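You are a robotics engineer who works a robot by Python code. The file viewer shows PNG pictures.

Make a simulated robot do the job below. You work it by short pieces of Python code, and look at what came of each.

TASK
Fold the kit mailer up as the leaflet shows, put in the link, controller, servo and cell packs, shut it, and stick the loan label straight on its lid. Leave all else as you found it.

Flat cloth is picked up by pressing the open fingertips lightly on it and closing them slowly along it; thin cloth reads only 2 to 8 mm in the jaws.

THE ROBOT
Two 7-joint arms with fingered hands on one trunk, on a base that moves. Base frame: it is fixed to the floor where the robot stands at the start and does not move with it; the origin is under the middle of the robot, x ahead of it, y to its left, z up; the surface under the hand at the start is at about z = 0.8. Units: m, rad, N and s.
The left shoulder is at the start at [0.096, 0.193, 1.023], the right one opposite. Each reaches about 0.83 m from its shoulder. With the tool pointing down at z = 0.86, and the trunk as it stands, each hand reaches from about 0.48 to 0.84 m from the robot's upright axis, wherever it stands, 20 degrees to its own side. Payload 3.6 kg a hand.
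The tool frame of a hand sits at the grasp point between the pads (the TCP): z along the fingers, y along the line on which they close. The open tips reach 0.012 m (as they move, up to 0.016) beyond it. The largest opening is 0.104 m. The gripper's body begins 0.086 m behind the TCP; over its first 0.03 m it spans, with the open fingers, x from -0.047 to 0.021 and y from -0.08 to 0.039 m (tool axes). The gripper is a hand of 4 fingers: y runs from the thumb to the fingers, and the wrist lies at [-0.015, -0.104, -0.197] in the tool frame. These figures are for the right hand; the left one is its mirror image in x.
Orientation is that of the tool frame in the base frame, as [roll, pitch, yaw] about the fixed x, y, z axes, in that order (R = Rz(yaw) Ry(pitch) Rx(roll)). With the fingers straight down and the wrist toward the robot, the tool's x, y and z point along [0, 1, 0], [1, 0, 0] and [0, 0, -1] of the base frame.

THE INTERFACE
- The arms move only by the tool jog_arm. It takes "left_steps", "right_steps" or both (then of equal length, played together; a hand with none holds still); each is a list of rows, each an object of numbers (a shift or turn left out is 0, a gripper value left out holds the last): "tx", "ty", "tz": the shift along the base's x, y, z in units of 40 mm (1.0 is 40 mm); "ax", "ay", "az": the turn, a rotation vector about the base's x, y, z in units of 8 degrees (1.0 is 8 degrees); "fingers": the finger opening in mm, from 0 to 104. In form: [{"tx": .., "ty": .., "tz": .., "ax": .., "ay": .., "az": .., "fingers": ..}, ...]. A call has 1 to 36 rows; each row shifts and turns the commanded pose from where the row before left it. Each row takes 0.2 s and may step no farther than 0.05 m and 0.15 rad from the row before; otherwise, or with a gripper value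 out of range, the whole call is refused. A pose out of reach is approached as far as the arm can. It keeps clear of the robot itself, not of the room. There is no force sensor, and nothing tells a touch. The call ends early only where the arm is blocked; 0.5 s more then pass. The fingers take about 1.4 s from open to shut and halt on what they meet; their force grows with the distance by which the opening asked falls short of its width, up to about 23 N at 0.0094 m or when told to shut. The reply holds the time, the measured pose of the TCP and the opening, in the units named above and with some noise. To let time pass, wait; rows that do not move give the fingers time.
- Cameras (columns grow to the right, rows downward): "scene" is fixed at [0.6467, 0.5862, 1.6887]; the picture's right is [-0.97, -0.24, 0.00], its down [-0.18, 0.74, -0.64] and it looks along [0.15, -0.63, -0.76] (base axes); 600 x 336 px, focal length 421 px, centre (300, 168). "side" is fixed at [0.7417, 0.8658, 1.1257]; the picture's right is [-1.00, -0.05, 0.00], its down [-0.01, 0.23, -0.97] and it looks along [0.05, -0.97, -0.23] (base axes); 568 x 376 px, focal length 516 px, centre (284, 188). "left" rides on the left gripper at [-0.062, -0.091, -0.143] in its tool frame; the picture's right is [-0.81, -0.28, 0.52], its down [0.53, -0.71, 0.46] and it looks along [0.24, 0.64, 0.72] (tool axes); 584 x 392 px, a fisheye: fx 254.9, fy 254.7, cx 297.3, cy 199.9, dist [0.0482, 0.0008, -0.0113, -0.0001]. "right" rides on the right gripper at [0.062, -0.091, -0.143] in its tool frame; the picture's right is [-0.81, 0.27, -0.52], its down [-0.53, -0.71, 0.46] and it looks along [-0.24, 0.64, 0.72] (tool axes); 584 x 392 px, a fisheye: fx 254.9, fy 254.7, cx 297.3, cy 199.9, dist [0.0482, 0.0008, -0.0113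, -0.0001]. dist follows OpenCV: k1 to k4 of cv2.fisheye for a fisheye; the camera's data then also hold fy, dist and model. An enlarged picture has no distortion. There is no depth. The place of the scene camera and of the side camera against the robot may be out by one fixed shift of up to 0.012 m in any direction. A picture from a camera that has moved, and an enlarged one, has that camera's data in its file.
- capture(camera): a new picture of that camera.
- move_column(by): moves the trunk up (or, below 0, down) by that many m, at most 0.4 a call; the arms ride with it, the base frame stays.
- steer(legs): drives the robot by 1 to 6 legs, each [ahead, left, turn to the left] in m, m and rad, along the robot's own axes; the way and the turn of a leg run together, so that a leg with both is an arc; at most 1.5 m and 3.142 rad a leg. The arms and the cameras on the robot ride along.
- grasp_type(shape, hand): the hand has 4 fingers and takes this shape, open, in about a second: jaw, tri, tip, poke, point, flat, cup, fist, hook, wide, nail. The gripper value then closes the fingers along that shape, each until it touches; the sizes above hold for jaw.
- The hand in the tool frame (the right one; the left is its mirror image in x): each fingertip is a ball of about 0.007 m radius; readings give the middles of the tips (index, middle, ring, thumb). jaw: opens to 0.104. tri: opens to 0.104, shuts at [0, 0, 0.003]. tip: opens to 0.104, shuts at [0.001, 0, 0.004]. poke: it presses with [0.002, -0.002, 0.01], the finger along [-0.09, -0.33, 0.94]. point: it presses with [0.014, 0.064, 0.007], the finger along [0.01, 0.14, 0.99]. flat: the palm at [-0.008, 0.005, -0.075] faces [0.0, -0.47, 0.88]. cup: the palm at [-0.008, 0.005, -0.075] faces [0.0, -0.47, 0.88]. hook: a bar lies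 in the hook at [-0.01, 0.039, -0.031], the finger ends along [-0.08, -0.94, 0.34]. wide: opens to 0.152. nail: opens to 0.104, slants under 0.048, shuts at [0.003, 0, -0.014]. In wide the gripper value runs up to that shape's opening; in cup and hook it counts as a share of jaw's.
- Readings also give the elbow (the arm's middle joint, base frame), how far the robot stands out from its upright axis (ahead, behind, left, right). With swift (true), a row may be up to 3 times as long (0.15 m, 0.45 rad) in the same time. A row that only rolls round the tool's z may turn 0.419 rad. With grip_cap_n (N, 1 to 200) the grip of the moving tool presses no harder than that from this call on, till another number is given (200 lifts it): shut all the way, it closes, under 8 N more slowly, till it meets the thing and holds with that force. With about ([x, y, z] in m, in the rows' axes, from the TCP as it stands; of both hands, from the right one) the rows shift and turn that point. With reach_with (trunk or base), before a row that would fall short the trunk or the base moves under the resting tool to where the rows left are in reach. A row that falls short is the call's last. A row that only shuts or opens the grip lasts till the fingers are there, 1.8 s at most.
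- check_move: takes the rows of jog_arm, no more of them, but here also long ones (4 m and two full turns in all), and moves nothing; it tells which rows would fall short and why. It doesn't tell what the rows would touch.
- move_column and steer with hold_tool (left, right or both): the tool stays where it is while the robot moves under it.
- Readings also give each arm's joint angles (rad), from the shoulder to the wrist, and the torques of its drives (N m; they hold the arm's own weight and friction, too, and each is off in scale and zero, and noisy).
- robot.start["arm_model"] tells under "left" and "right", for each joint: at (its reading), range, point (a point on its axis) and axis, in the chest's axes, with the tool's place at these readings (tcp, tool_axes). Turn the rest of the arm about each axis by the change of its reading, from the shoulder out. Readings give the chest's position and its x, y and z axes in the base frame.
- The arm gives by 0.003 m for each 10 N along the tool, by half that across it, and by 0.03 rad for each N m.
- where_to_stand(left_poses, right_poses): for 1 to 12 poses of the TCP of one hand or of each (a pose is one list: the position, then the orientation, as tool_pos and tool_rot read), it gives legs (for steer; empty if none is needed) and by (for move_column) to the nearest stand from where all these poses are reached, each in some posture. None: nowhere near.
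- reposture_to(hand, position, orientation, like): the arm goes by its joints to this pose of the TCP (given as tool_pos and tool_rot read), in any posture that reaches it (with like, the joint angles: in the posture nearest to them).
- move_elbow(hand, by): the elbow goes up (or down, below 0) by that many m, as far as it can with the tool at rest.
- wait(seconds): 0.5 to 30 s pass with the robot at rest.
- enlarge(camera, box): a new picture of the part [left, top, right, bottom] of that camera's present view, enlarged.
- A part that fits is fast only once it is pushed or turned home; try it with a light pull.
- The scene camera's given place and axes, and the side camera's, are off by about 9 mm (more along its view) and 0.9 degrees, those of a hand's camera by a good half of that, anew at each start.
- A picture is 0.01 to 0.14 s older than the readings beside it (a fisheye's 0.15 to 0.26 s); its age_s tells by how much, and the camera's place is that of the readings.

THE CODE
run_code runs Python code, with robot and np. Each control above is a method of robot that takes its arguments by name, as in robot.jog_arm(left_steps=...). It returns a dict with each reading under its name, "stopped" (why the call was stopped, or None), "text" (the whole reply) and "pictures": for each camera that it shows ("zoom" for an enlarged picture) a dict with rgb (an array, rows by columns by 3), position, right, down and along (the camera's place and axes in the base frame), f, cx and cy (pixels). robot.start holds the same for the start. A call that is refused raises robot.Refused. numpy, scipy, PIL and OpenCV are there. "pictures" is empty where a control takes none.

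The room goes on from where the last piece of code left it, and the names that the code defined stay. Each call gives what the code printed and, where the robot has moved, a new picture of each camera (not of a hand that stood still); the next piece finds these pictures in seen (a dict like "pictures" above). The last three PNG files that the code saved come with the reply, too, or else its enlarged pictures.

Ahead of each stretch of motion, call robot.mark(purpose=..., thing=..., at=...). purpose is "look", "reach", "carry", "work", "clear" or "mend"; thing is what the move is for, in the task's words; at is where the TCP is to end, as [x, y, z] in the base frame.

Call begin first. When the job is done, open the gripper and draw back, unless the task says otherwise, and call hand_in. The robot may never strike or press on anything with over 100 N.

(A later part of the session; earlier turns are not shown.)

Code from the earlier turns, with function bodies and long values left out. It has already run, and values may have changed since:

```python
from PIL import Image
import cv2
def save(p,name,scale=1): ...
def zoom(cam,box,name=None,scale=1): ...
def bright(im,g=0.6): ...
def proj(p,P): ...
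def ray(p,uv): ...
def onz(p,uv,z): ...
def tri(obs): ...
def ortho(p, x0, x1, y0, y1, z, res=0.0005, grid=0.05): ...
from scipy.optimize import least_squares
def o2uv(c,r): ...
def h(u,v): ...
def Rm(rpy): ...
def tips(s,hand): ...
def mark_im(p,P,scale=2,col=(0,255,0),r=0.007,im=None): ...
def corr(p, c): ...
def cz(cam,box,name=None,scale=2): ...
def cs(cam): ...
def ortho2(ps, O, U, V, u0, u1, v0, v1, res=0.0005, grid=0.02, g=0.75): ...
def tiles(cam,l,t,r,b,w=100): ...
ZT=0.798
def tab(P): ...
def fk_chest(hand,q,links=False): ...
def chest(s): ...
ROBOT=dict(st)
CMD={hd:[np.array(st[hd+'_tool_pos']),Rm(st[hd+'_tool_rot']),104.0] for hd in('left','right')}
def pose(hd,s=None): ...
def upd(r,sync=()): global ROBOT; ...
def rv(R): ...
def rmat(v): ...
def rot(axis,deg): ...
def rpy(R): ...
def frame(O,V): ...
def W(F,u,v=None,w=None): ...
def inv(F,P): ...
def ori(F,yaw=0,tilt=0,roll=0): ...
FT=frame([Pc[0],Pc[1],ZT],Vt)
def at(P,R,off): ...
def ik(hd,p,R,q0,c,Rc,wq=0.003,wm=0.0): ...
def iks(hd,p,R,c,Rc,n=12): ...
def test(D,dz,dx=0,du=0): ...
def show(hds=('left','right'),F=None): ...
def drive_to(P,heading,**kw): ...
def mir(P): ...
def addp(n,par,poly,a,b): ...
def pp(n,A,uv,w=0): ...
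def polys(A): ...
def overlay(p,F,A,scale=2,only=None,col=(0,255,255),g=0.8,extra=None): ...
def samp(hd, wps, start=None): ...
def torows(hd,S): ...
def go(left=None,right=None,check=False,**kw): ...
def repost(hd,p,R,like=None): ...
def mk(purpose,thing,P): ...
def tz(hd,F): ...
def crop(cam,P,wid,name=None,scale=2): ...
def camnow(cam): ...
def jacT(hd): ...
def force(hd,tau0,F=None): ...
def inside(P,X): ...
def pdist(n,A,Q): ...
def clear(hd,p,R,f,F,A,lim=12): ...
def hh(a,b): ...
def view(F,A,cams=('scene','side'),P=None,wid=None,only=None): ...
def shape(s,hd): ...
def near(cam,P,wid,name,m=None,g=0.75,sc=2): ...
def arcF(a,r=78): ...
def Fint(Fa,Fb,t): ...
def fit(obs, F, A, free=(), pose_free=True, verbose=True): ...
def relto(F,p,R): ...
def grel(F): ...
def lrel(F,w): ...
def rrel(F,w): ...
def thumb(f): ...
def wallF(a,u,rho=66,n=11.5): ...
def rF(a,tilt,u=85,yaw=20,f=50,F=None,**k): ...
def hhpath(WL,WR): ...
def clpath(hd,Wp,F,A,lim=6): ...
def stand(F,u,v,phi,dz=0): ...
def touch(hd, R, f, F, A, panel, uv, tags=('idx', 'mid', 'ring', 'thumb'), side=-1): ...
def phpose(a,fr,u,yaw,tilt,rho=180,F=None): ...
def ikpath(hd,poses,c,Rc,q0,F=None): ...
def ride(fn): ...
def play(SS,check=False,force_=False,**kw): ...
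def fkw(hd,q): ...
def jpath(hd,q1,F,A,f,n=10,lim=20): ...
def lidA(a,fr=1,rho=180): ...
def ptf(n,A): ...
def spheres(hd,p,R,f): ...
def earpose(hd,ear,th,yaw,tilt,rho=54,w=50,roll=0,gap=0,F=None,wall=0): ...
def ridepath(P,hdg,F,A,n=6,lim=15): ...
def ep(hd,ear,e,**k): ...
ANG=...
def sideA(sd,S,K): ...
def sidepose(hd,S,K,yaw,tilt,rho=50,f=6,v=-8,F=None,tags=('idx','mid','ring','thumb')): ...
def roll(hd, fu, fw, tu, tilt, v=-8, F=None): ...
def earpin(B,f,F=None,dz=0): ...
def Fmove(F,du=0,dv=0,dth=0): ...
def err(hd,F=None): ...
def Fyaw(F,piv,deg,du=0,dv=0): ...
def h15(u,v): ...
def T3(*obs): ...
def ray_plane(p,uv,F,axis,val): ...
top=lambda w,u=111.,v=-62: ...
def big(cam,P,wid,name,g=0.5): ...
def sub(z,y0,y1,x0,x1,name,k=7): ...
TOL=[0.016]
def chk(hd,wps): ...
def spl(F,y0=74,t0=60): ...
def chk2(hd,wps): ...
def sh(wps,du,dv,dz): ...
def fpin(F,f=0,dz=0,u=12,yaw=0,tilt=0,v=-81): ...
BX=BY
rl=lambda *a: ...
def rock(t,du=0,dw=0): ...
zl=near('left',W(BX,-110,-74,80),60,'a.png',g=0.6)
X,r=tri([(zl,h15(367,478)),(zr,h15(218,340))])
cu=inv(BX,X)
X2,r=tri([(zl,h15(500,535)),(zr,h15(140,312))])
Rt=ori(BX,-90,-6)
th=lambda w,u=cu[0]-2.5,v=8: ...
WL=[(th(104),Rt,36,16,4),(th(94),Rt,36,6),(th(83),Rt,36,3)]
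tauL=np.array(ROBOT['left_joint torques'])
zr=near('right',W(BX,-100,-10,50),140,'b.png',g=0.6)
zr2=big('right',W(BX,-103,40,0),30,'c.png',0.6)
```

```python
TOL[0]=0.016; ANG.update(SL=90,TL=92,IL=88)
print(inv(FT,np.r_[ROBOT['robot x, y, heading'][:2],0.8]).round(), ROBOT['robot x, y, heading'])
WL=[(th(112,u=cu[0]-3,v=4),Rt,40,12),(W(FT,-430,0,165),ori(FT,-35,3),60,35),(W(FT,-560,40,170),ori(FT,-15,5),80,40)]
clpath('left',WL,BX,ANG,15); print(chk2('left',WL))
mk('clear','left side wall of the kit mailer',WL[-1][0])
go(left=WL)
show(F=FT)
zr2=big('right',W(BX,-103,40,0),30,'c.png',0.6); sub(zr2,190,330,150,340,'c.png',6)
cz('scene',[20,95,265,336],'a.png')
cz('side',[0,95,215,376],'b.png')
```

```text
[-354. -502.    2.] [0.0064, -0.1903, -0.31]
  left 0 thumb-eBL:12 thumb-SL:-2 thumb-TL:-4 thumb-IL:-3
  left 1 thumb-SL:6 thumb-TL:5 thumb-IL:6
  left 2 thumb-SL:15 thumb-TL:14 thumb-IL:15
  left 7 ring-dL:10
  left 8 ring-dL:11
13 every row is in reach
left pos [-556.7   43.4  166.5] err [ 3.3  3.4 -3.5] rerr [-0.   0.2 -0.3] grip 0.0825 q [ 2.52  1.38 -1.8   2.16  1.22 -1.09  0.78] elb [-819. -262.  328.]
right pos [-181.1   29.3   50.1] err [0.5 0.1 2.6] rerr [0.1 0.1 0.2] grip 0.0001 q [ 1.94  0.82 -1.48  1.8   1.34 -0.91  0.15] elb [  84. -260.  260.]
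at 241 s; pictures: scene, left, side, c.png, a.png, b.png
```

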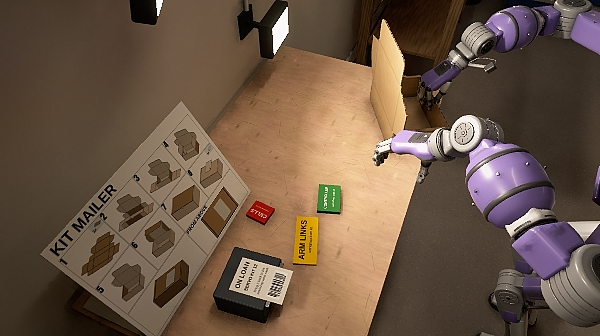

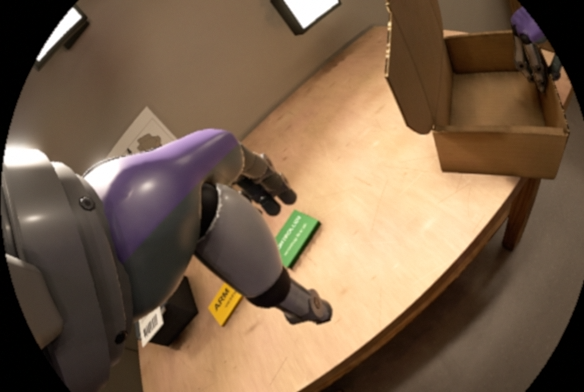

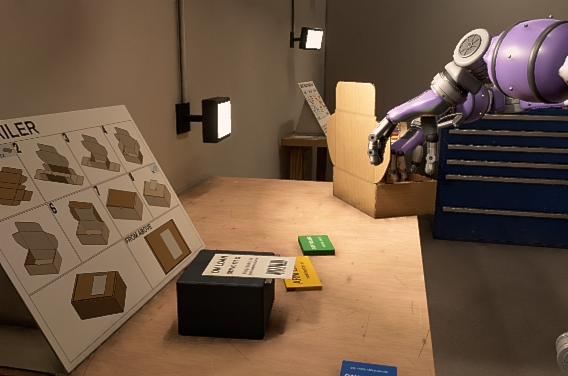

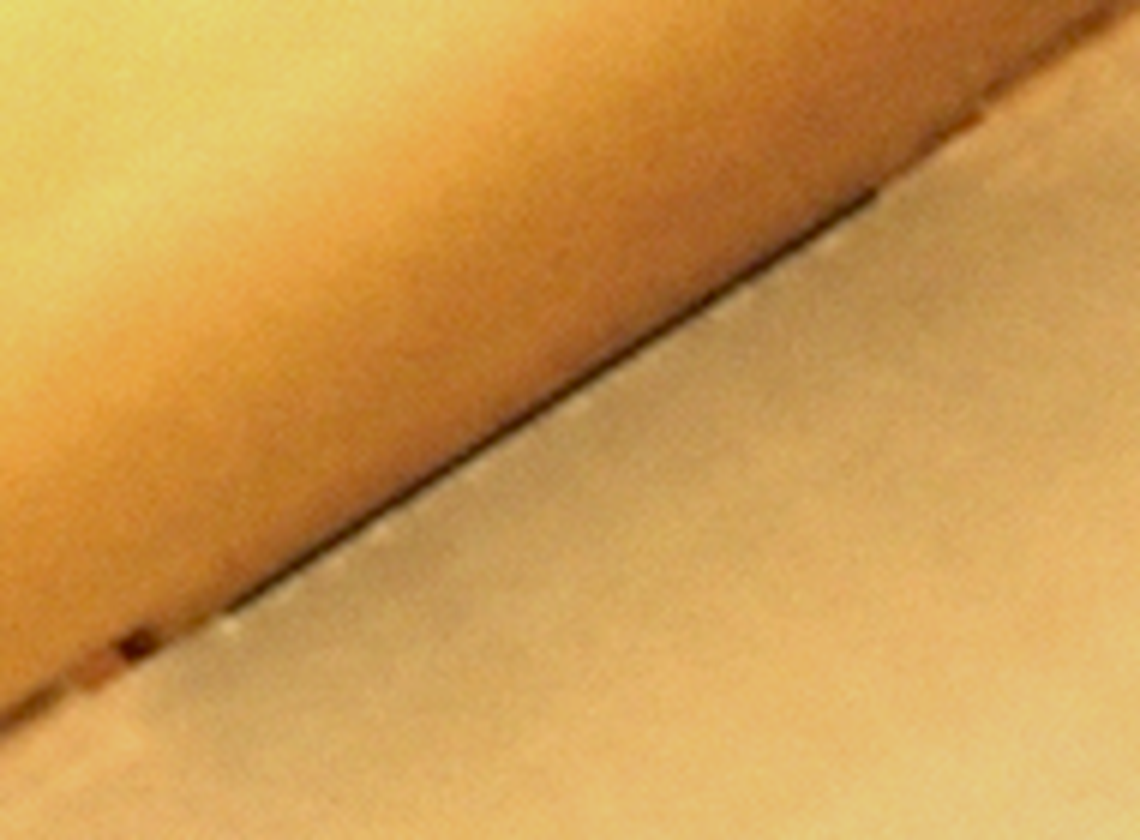

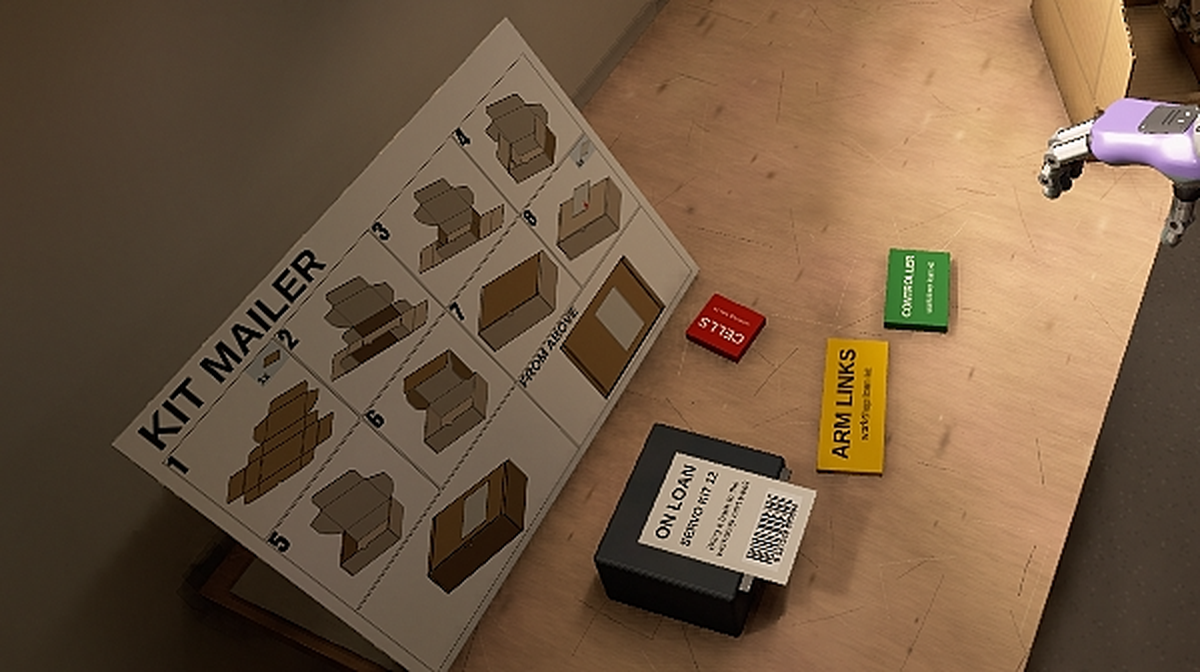

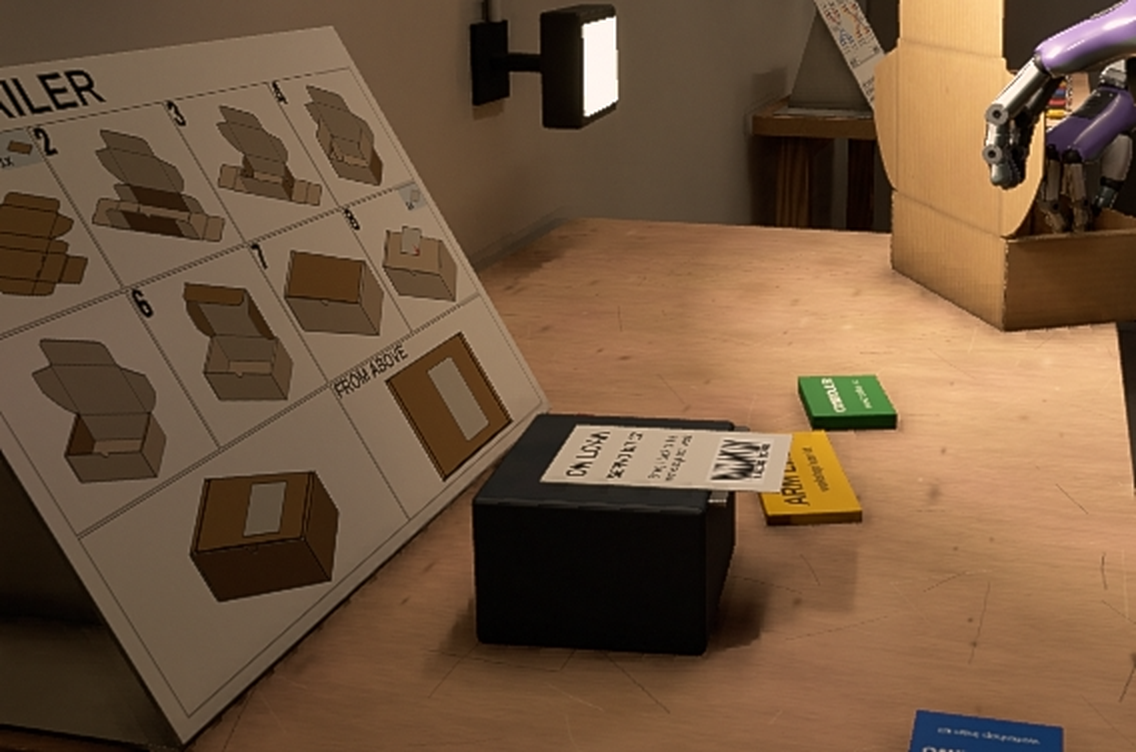

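```python
p0,R0r,_=CMD['right']
Pm=W(FT,-250,52,0); Pm[2]=p0[2]+0.005; Pe=W(FT,-338,74,0); Pe[2]=Pm[2]
WR=[(p0+[0,0,0.005],None,0,5),(Pm,ori(FT,24,0),0,18,5),(Pe,ori(FT,10,0),0,18,5),(Pe,ori(FT,4,0),0,18,3)]
Bt=dict(O=W(FT,-350,150,2.5),M=FT['M'].copy())
print([clear('left',*CMD['left'],Fint(BX,Bt,t),ANG,60) for t in np.linspace(0,1,5)]); hhpath(None,WR)
mk('carry','kit mailer',Pe)
go(right=WR)
show(F=FT)
z=near('scene',W(Bt,-20,0,50),170,'a.png')
zs=near('side',W(Bt,0,0,90),190,'b.png')
```

```text
['', '', '', '', '']
rows 1 14 hands min cam/cam:125 at 13
left pos [-556.5   43.8  166.6] err [ 3.5  3.8 -3.4] rerr [ 0.1  0.1 -0.2] grip 0.0825 q [ 2.58  1.37 -1.87  2.16  1.22 -1.08  0.78] elb [-819. -264.  329.]
right pos [-336.9   74.    51. ] err [ 1.1  0.  -1.5] rerr [0.1 0.1 0.3] grip 0.0001 q [ 1.96  0.26 -1.5   1.62  0.8  -1.33  1.19] elb [ -57. -159.  246.]
at 245 s; pictures: scene, right, side, a.png, b.png
```

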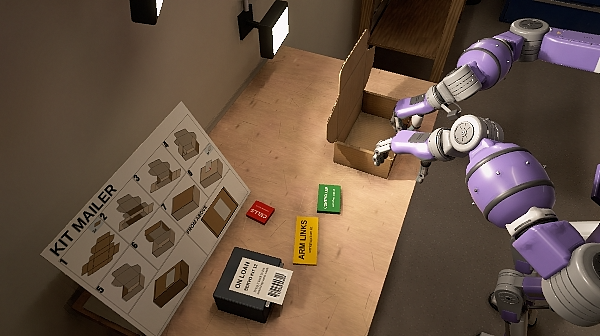

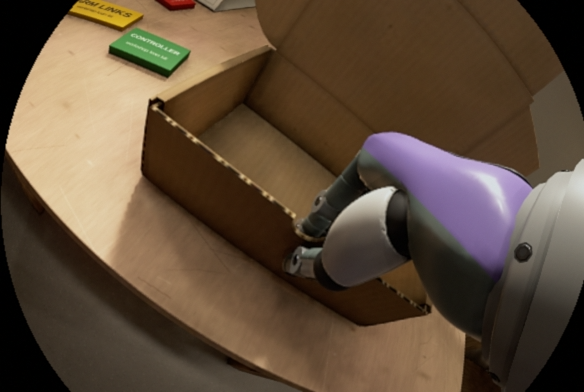

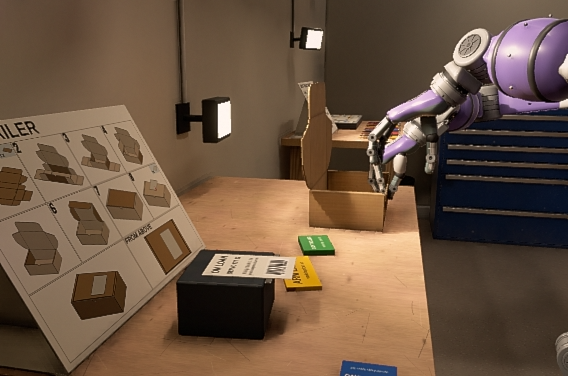

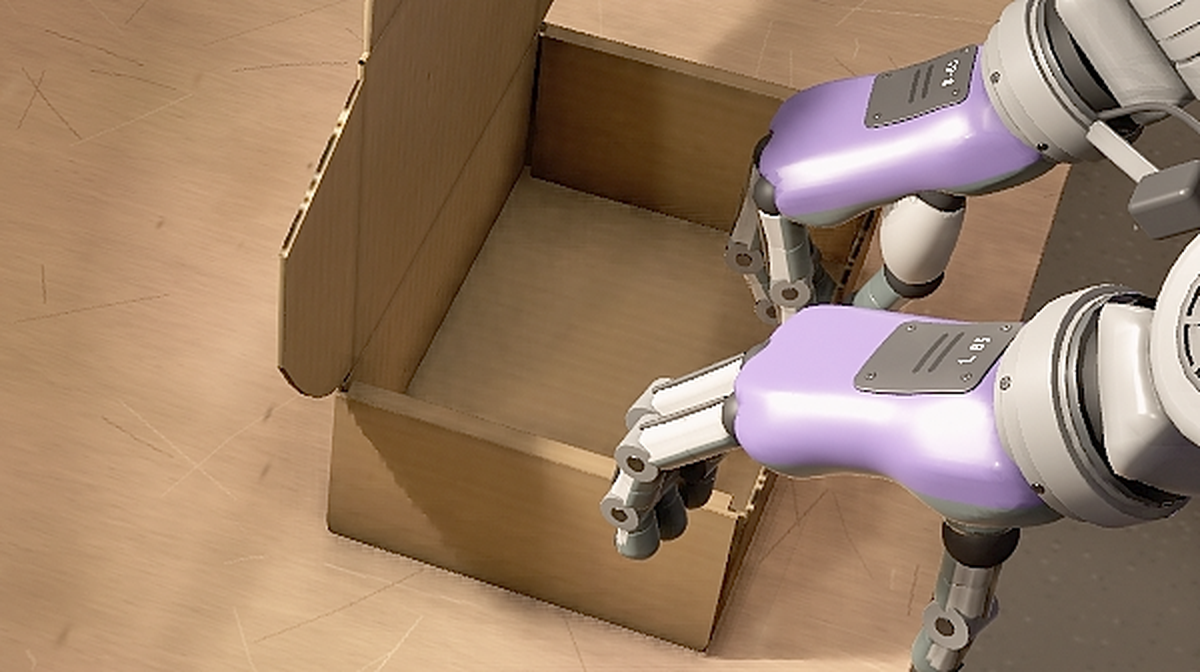

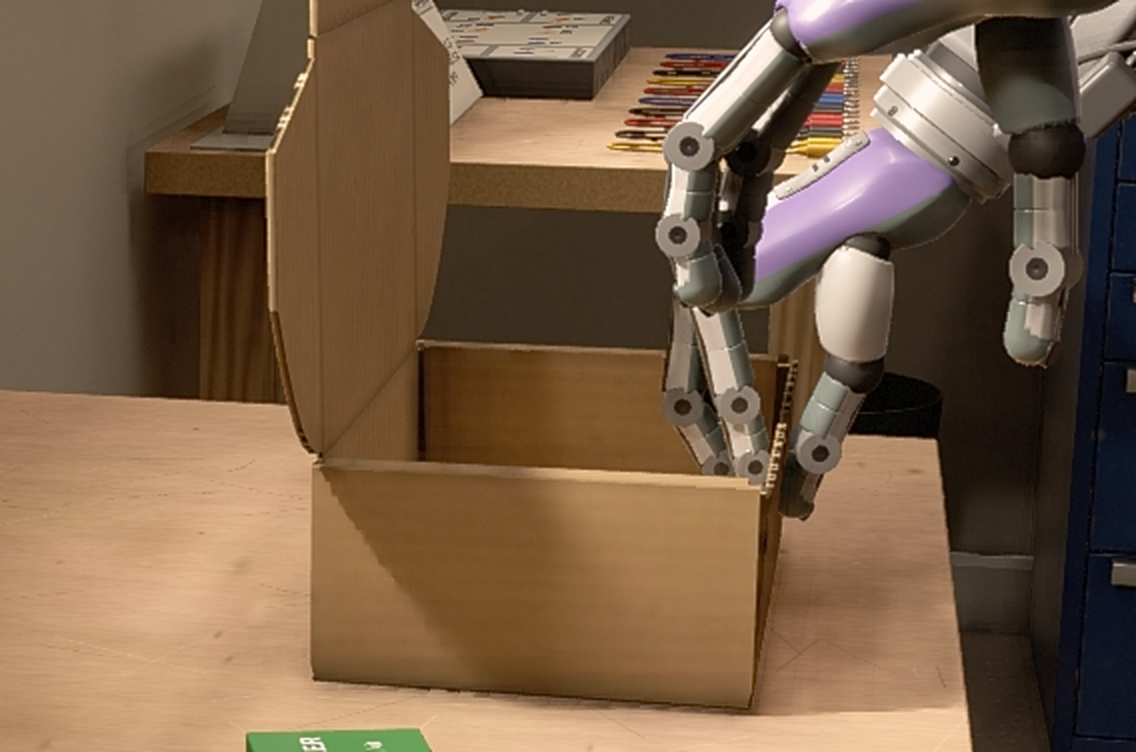

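```python
def fitp(obs,F):
    def f(x):
        G=Fmove(F,*x); return np.concatenate([(proj(p,W(G,np.array(X,float)))-px)*np.linalg.norm(W(G,np.array(X,float))-p['position'])/p['f']*1000 for p,X,px in obs])
    s=least_squares(f,np.zeros(3)); G=Fmove(F,*s.x); print('fit',s.x.round(1),'res',s.fun.round(1),'table',inv(FT,G['O']).round(1),round(float(np.degrees(rv(G['M']@FT['M'].T)[2])),1)); return G
BX=fitp([(z,(-120,77,-1),h(328,528)),(z,(-120,-77,-1),h(707,651)),(z,(-120,77,78),h(335,393)),(z,(-120,-77,78),h(738,518)),
 (zs,(-120,77,-1),h(312,679)),(zs,(-120,-77,-1),h(751,707)),(zs,(-120,77,78),h(313,470)),(zs,(-120,-77,78),h(762,492)),(z,(108,77,0),h(531,176))],Bt)
zc=near('scene',np.array([0.885,0.025,0.81]),45,'a.png',g=0.8)
zv=cz('side',[320,330,420,376],'b.png')
r=robot.capture(camera='right'); save(bright(r['pictures']['right']['rgb'],0.7),'c.png',2)
CT=np.array([(0.7667,-0.1009),(0.7102,-0.1086),(0.6975,-0.027),(0.7542,-0.018)]); LK=np.array([(0.7999,0.009),(0.746,0.000),(0.7236,0.1258),(0.7772,0.1361)])
LB=np.array([(0.8761,0.1834),(0.7621,0.1885),(0.7656,0.2637),(0.8794,0.2595)])
for P,zz in((CT,0.8096),(LK,0.8054),(LB,0.874)): print(inv(FT,np.c_[P,[zz]*4]).round(1).tolist())
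```

```text
fit [ 4.4 -2.4 -2.3] res [ 0.8 -0.5 -2.   2.1  3.1 -1.3 -0.6  1.1  0.9 -0.9 -1.1  2.2  2.1 -2.5
 -0.7  0.3 -2.4 -1. ] table [-345.6  147.6    2.5] -2.3
[[-561.4, 235.5, 11.6], [-544.9, 180.8, 11.6], [-623.6, 155.6, 11.6], [-641.3, 210.2, 11.6]]
[[-675.1, 251.1, 7.4], [-657.8, 199.2, 7.4], [-778.6, 157.5, 7.4], [-797.1, 208.8, 7.4]]
[[-859.3, 299.1, 76.0], [-846.5, 185.7, 76.0], [-921.3, 177.4, 76.0], [-934.9, 290.5, 76.0]]
at 245 s; pictures: a.png, b.png, c.png
```

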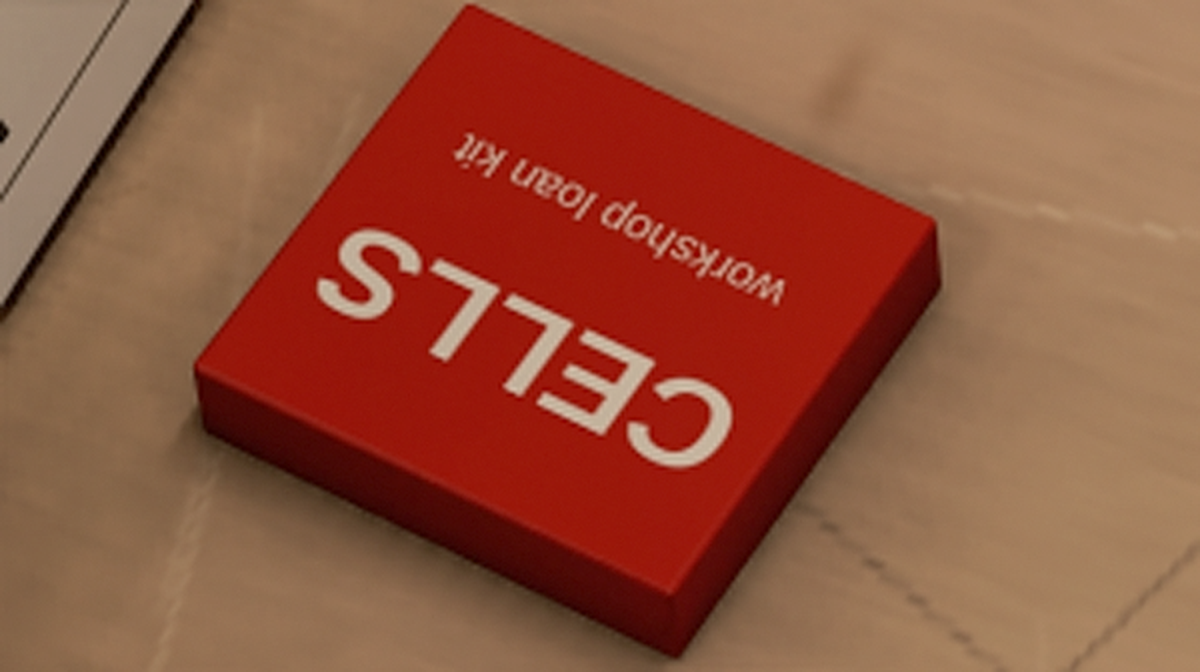

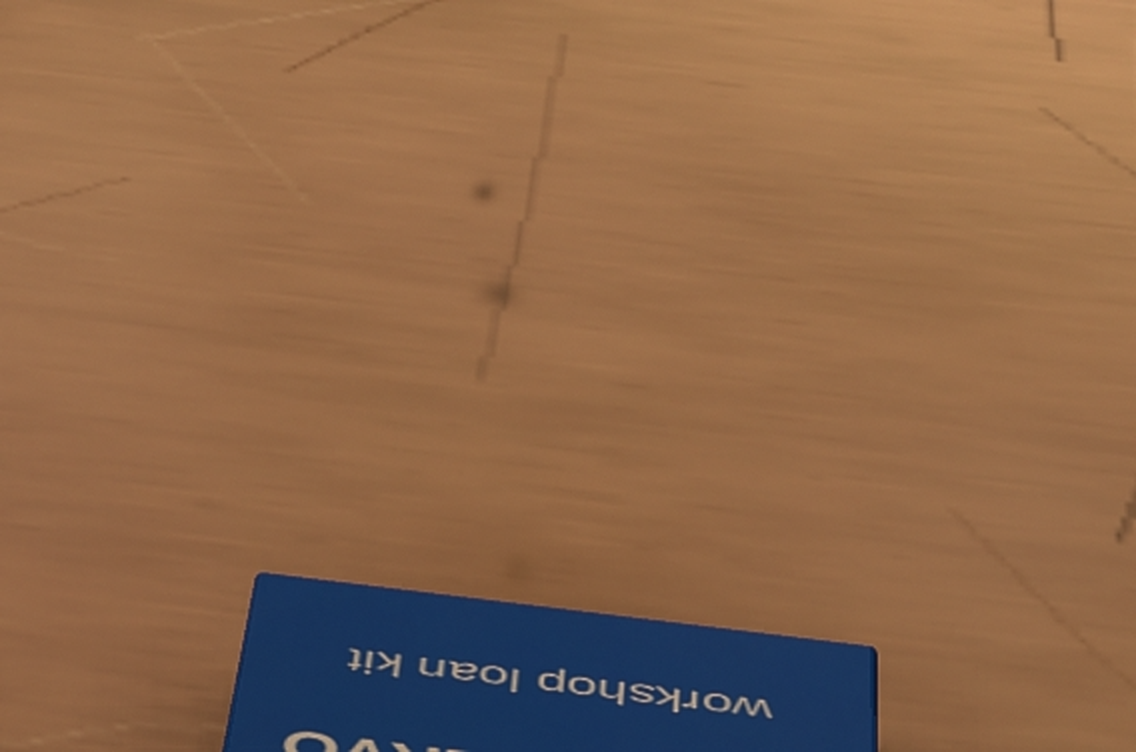

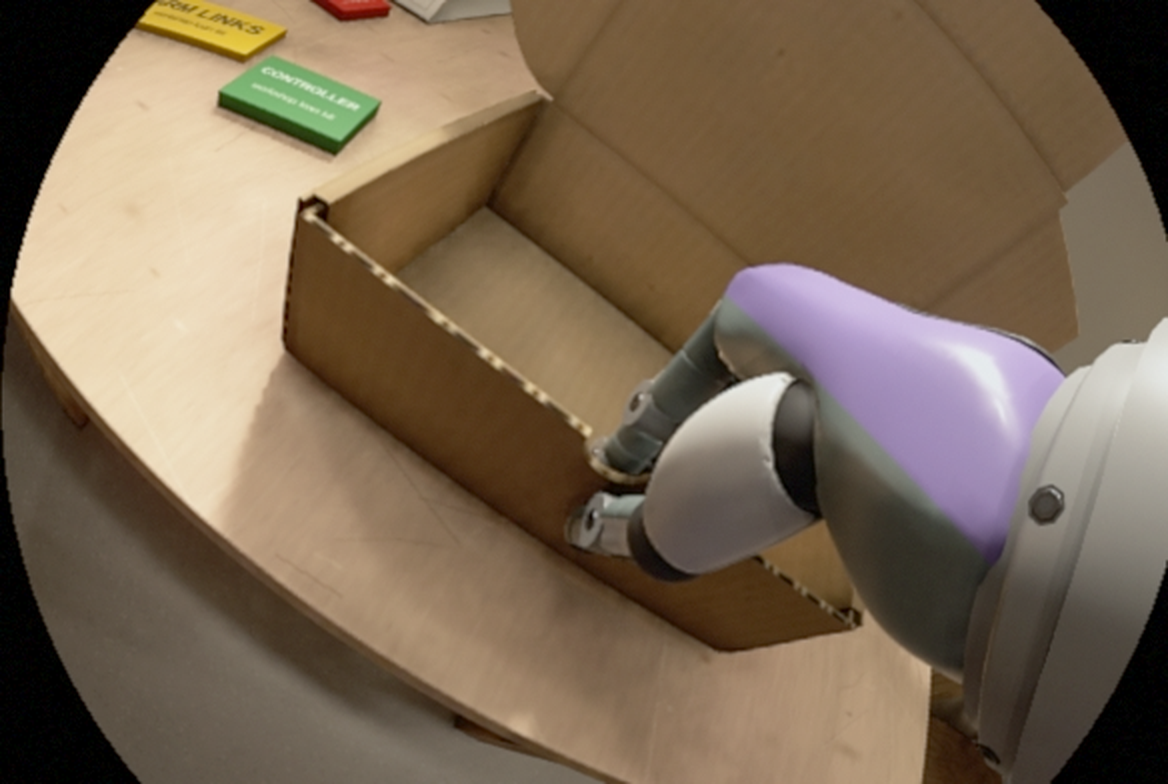

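```python
bot=np.array([onz(zc,h(*q),ZT) for q in [(941,285),(680,657),(204,428)]])
for hh_ in(0.009,0.010,0.011,0.012):
    tp=np.array([onz(zc,h(*q),ZT+hh_) for q in [(936,218),(674,593),(195,366)]]); print(hh_,((tp-bot)[:,:2]*1000).round(1).tolist())
CE=np.array([onz(zc,h(*q),ZT+0.010) for q in [(468,3),(936,218),(674,593),(195,366)]]); print(inv(FT,CE).round(1).tolist(),np.linalg.norm(CE-np.roll(CE,1,0),axis=1).round(4))
for t in(0.012,0.02): print(inv(FT,np.array([onz(zv,h(*q),ZT+t) for q in[(257,573),(874,647),(222,752),(874,752)]])).round(1).tolist())
c2,Rc2,P,hdg=stand(FT,-490,-400,0); qL=np.array(ROBOT['left_joint angles'])
tests=[(W(FT,-727,204,12),ori(FT,19,0)),(W(BX,-30,5,12),ori(BX,0,0)),(W(FT,-593,195,14),ori(FT,-72,0)),(W(BX,75,-3,14),ori(BX,0,0)),(W(FT,-980,50,14),ori(FT,0,0)),(W(BX,-60,5,20),ori(BX,0,0)),(W(FT,-700,335,14),ori(FT,-10,0))]
ikpath('left',tests,c2,Rc2,qL,FT)
rp=ridepath(P,hdg,BX,ANG)
Rpark=(W(FT,10,-185,150),ori(FT,-5,0))
for hd,ps in(('left',tuple(CMD['left'][:2])),('right',Rpark)):
    print(hd,[(inv(FT,f(*ps)[0]).round().tolist(),clear(hd,*f(*ps),80,BX,ANG,30)) for f in rp[::2]])
print(chk2('right',[(W(BX,12,-81,110),None,36),(*Rpark,36)]))
```

```text
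0.009 [[0.6, -1.7], [0.4, -1.4], [0.4, -1.2]]
0.01 [[0.4, -1.1], [0.2, -0.8], [0.1, -0.5]]
0.011 [[0.1, -0.4], [-0.0, -0.2], [-0.2, 0.1]]
0.012 [[-0.1, 0.3], [-0.3, 0.4], [-0.5, 0.7]]
[[-671.8, 365.8, 10.0], [-677.0, 311.8, 10.0], [-726.2, 316.4, 10.0], [-720.9, 370.7, 10.0]] [0.0494 0.0543 0.0493 0.0545]
[[-987.6, 104.5, 12.0], [-987.2, 44.6, 12.0], [-1019.0, 104.5, 12.0], [-1005.2, 44.5, 12.0]]
[[-1000.7, 103.4, 20.0], [-1000.3, 45.0, 20.0], [-1031.4, 103.4, 20.0], [-1017.9, 44.9, 20.0]]
    0.0 [ 2.04  0.89 -1.72  1.76  0.81 -1.19  1.42] [-906.  -99.  274.]
    0.0 [ 1.98  0.07 -1.66  1.52  0.76 -1.4   1.52] [-676.   -9.  247.]
    0.1 [ 1.67  0.62 -1.08  1.37  1.56 -1.16 -0.69] [-844.  -72.  192.]
    0.1 [ 1.79 -0.28 -1.42  1.14  0.53 -1.5   1.34] [-568.  -42.  204.]
    0.1 [ 1.72  1.7  -1.49  1.81  1.43 -0.59  0.19] [-996. -327.  308.]
    0.1 [ 1.91  0.17 -1.56  1.62  0.7  -1.46  1.45] [-707.  -13.  231.]
    0.1 [ 1.85  0.52 -1.26  0.94  1.12 -0.92  0.26] [-814.  -43.  227.]
left [([-560.0, 40.0, 170.0], ''), ([-631.0, 65.0, 170.0], ''), ([-703.0, 86.0, 170.0], ''), ([-776.0, 104.0, 170.0], '')]
right [([10.0, -185.0, 150.0], ''), ([-50.0, -131.0, 150.0], ''), ([-113.0, -79.0, 150.0], ''), ([-178.0, -32.0, 150.0], '')]
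15 right hand would fall short: row 13, 15 (row 13: joint 4 at its end (1 is at the shoulder); short by 0.022 m and 0.017 rad; the last pose is in reach
at 245 s; pictures: scene, side
```

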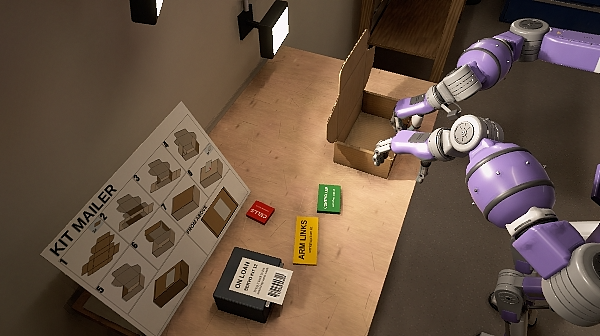

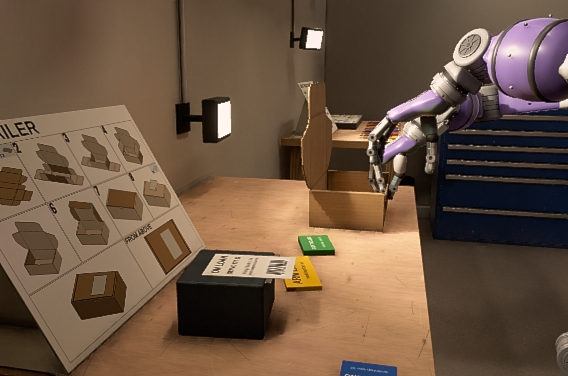

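```python
c2,Rc2,P,hdg=stand(FT,-455,-400,0); rp=ridepath(P,hdg,BX,ANG)
Rpark=(W(FT,70,-105,150),ori(FT,-9,0))
p0=CMD['right'][0]
WR=[(None,None,30),(p0+[0,0,0.062],None,34,22),(W(FT,-200,0,150),ori(FT,0,0),40,45),(*Rpark,40,45)]
clpath('right',WR[1:],BX,ANG,3)
print([(inv(FT,f(*Rpark)[0]).round().tolist(),clear('right',*f(*Rpark),40,BX,ANG,30)) for f in rp[::2]])
mk('clear','kit mailer',Rpark[0])
go(right=WR)
mk('reach','link pack',rp[-1](*CMD['left'][:2])[0])
ride(lambda:drive_to(P,hdg))
show(F=FT); print(inv(FT,np.r_[ROBOT['robot x, y, heading'][:2],0.8]).round(), ROBOT['robot x, y, heading'])
z=near('scene',W(BX,-20,0,50),170,'a.png')
zs=near('side',W(BX,0,0,90),190,'b.png')
pl=camnow('left'); save(bright(pl['rgb'],0.8),'c.png',2)
```

```text
right 0 thumb-F:-6
[([70.0, -105.0, 150.0], ''), ([17.0, -48.0, 150.0], ''), ([-38.0, 6.0, 150.0], ''), ([-96.0, 57.0, 150.0], '')]
left pos [-739.2  107.3  166.7] err [ 2.9  4.2 -3.6] rerr [ 0.   0.1 -0.2] grip 0.0825 q [ 2.57  1.37 -1.87  2.16  1.21 -1.08  0.79] elb [-948. -238.  333.]
right pos [-94.5  59.2 149.5] err [2.  1.8 0.5] rerr [-0.   0.  -0.1] grip 0.0393 q [ 1.91  1.6  -1.19  2.16  1.3  -1.16  0.62] elb [  46. -304.  310.]
[-455. -401.    2.] [0.1219, -0.1066, -0.159]
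at 251 s; pictures: scene, right, left, side, a.png, b.png, c.png
```

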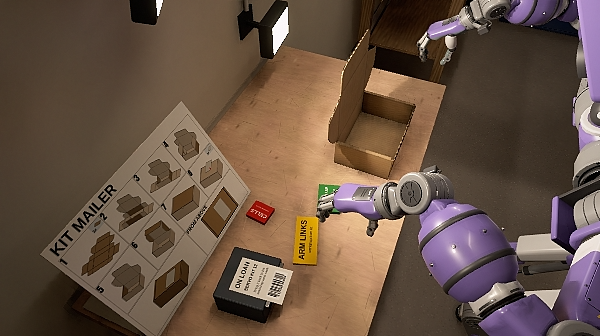

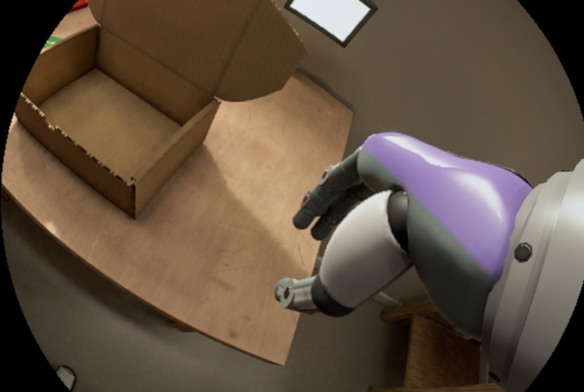

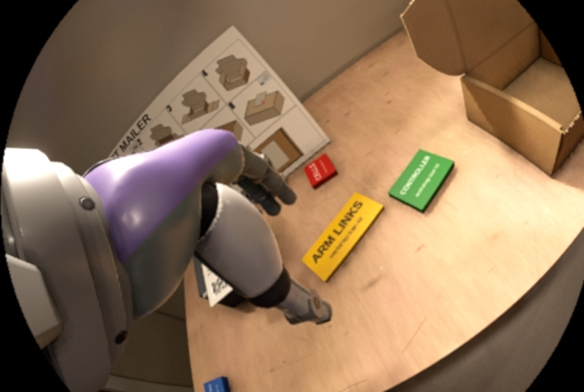

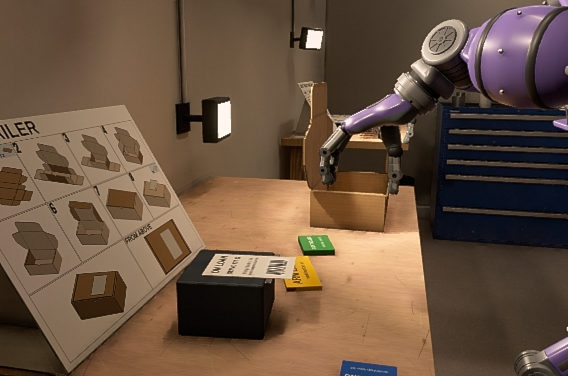

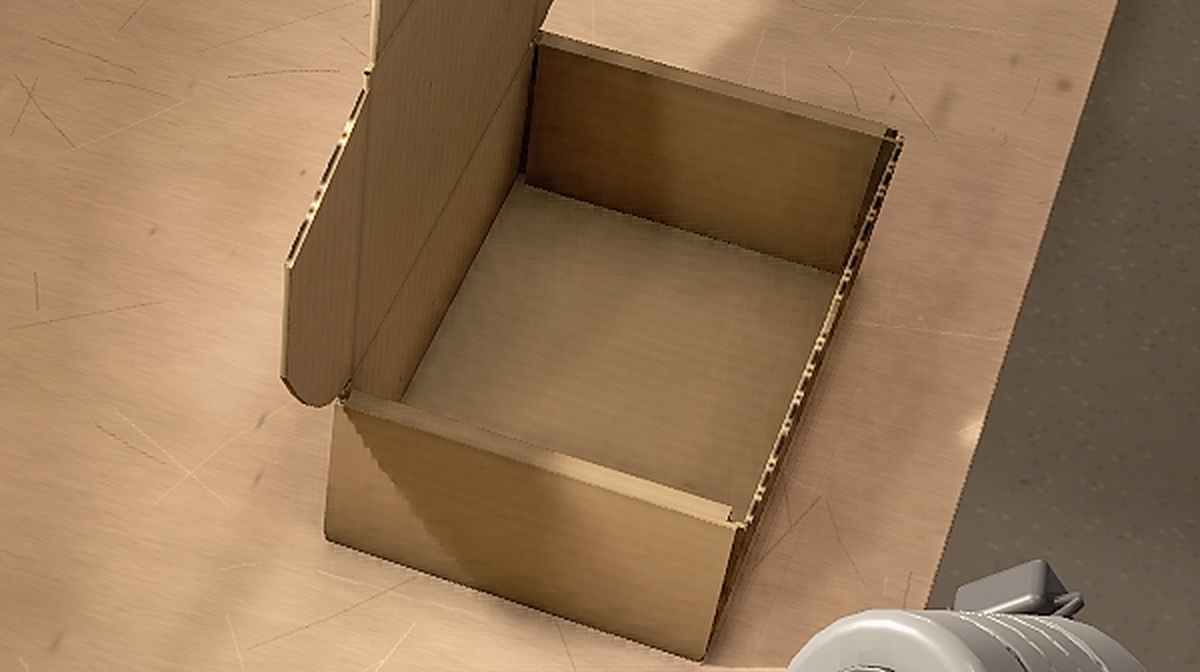

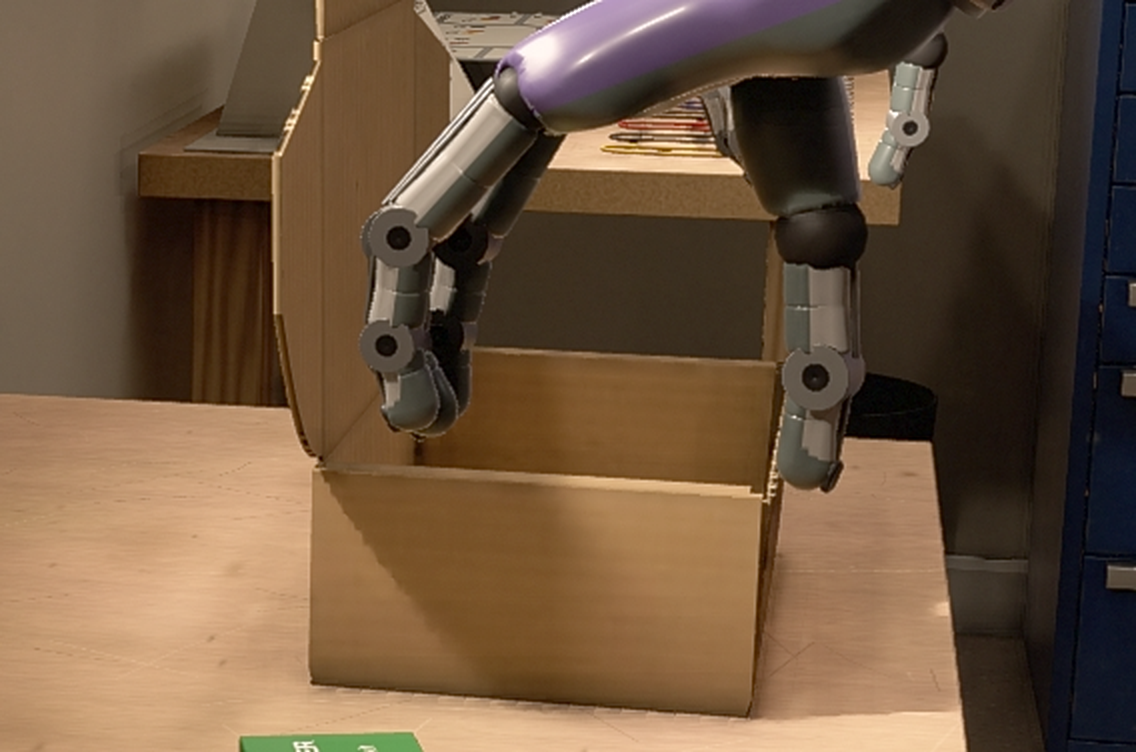

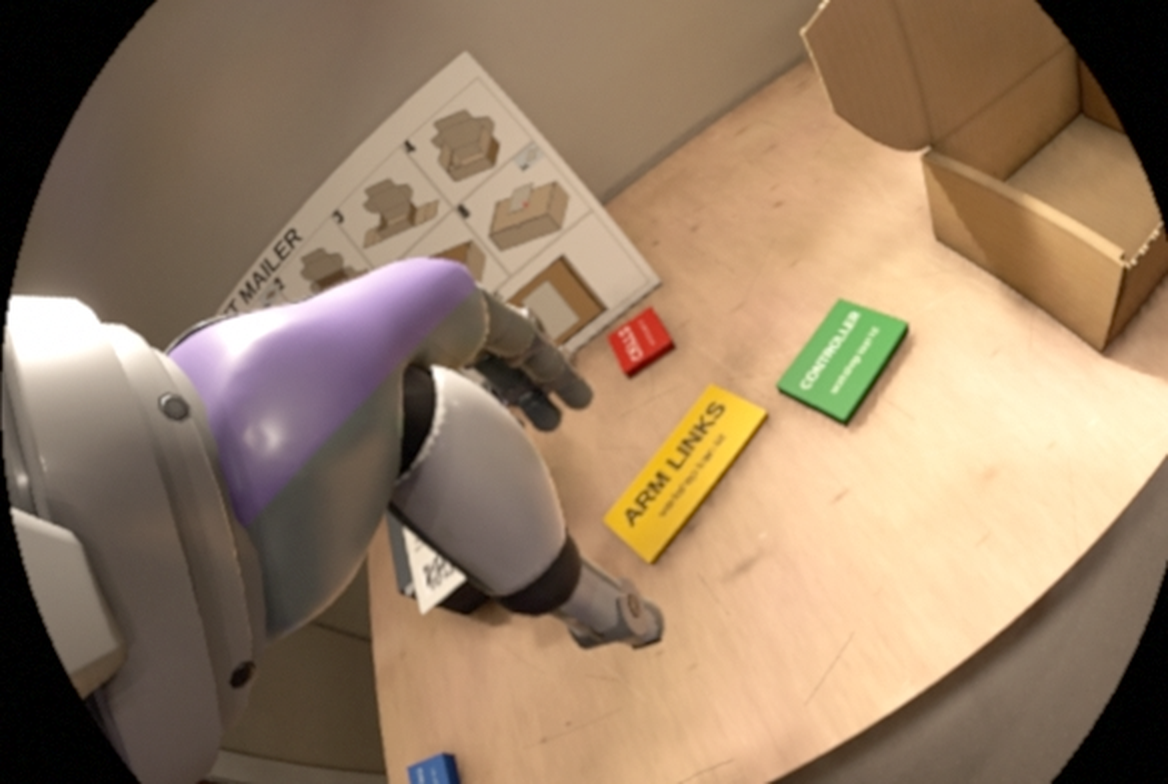

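```python
BX=fitp([(z,(-120,77,-1),h(325,538)),(z,(-120,-77,-1),h(703,659)),(z,(-120,77,78),h(336,405)),(z,(-120,-77,78),h(737,529)),
 (zs,(-120,77,-1),h(310,683)),(zs,(-120,-77,-1),h(750,714)),(zs,(-120,77,78),h(313,476)),(zs,(-120,-77,78),h(763,499)),(z,(108,72,0),h(526,185)),(z,(120,-77,78),h(897,129)),(z,(120,77,78),h(543,31))],BX)
ANG.update(B=90,F=87)
LK3=np.c_[LK,[0.8054]*4]; CT3=np.c_[CT,[0.8096]*4]
def quad(cam,P,wid,name):
    z=crop(cam,P.mean(0),wid); k=1.5 if cam in('left','right') else 2
    im=np.array(Image.fromarray(bright(z['rgb'],0.8)).resize((int(z['rgb'].shape[1]*k),int(z['rgb'].shape[0]*k)),Image.BICUBIC))
    cv2.polylines(im,[np.round(((proj(z,P)+.5)*k-.5)*8).astype(np.int32)],True,(0,255,255),1,cv2.LINE_AA,3); save(im,name); return z
za=quad('left',LK3,120,'a.png'); zb=quad('left',CT3,90,'b.png')
zv2=near('left',W(FT,-1010,75,12),50,'c.png')
```

```text
fit [-1.   0.1  1.1] res [ 0.3  0.7 -1.   2.1  1.2 -0.9 -0.6  0.   0.8 -0.2 -0.5  1.   1.4 -2.8
 -0.8 -1.  -1.3  0.5  0.9 -0.6 -0.4 -1.2] table [-346.6  147.7    2.5] -1.2
at 251 s; pictures: a.png, b.png, c.png
```

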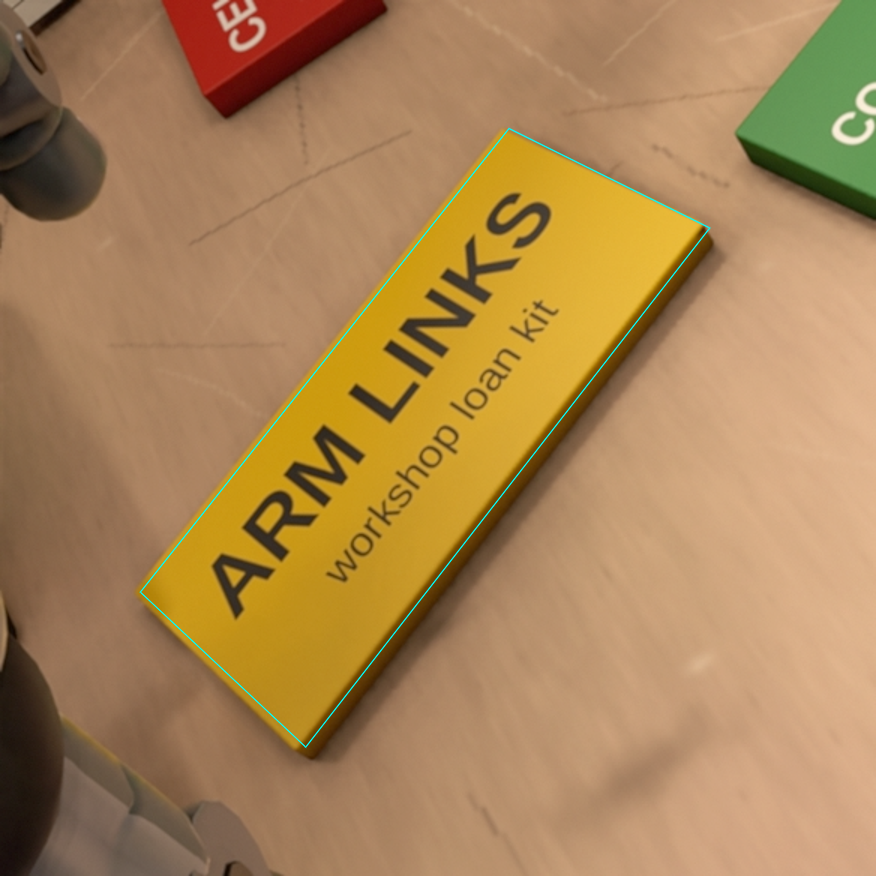

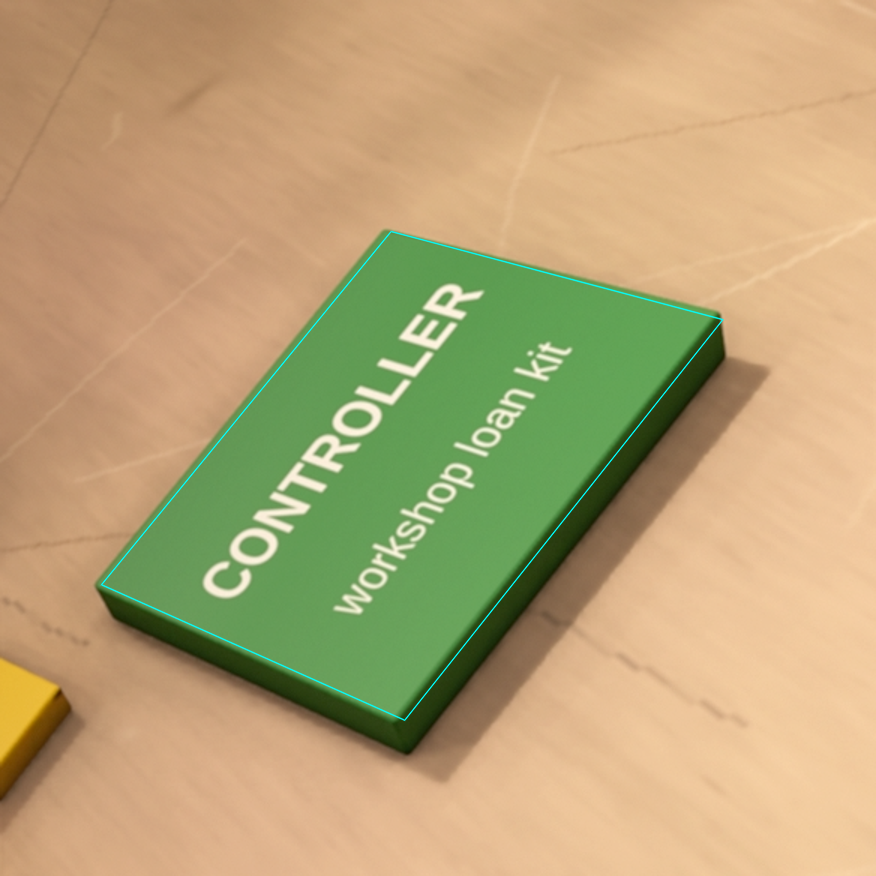

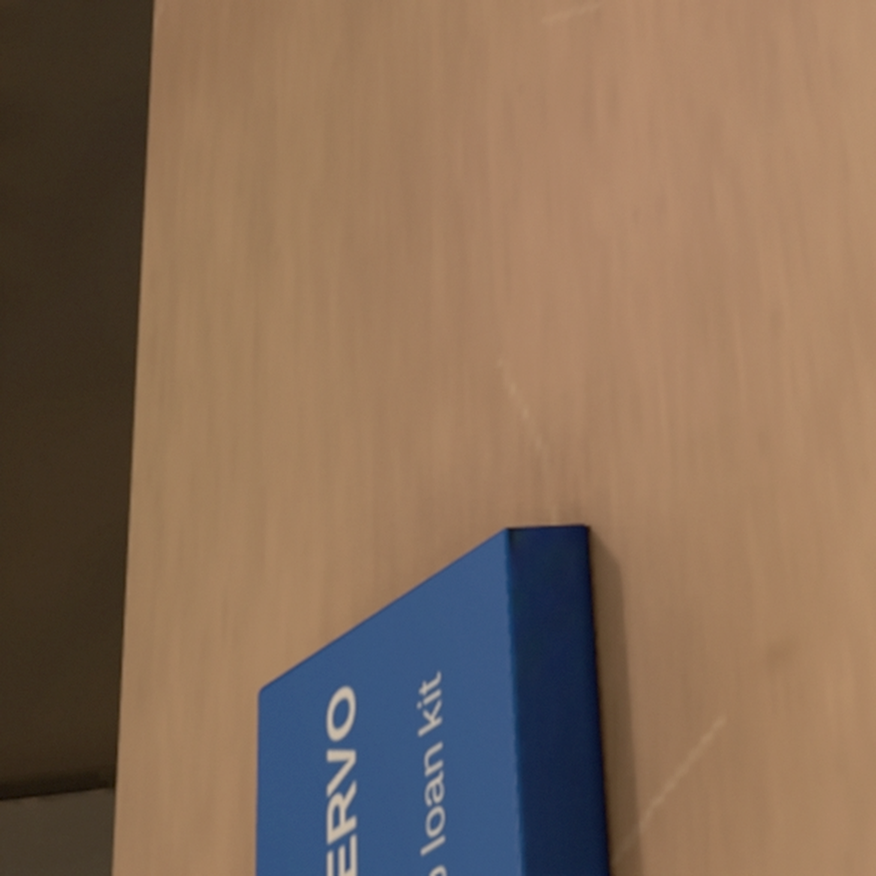

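```python
X,r=tri([(zv2,h15(508,528)),(zv,h(257,573))]); print(inv(FT,X).round(1),r, inv(FT,onz(zv2,h15(587,526),ZT)).round(1))
for t in(0.012,0.014): print(inv(FT,onz(zv2,h15(260,691),ZT+t)).round(1),inv(FT,onz(zv2,h15(508,528),ZT+t)).round(1))
def pk(P):
    Q=inv(FT,P); c=Q.mean(0); e=[Q[i]-Q[i-1] for i in range(4)]; a=e[0]-e[2]; b=e[1]-e[3]
    if np.linalg.norm(b)>np.linalg.norm(a): a,b=b,a
    return c,(np.degrees(np.arctan2(a[1],a[0]))+90)%180-90,np.linalg.norm(a)/2,np.linalg.norm(b)/2
cL,aL,lL,wL=pk(LK3); cL=cL+[-1,0.8,0]; print(cL,aL,lL,wL)
Rg=ori(FT,aL,0); gp=lambda w: at(W(FT,cL[0],cL[1],w),Rg,[-2,0,0])
WL=[(gp(70),Rg,74,35),(gp(24),Rg,72,16),(gp(17),Rg,70,4)]
tauL=np.array(ROBOT['left_joint torques'])
mk('reach','link pack',gp(14))
go(left=WL)
show(['left'],FT); print(tz('left',FT))
za=near('left',W(FT,cL[0],cL[1],5),170,'a.png'); zs=near('side',W(FT,cL[0],cL[1],15),70,'b.png')
```

```text
[-990.4  104.7   13.9] [0.0005, 0.0005] [-991.3  105.4    0. ]
[-1037.    105.9    12. ] [-992.4  106.    12. ]
[-1034.6   105.1    14. ] [-990.3  105.2   14. ]
[-728.14048504  204.95315273    7.4       ] 19.096308230737904 128.4449492973546 54.60938564019925
left pos [-726.2  208.8   15. ] err [ 3.8  4.5 -2. ] rerr [ 0.2  0.1 -0.2] grip 0.0705 q [ 2.21  0.91 -1.97  1.71  0.88 -1.03  1.43] elb [-879. -107.  311.]
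[[-734.5  251.    10.9]
 [-750.5  244.8   10.7]
 [-765.8  239.9   14.7]
 [-712.1  167.5   11.4]]
at 254 s; pictures: scene, left, side, a.png, b.png
```

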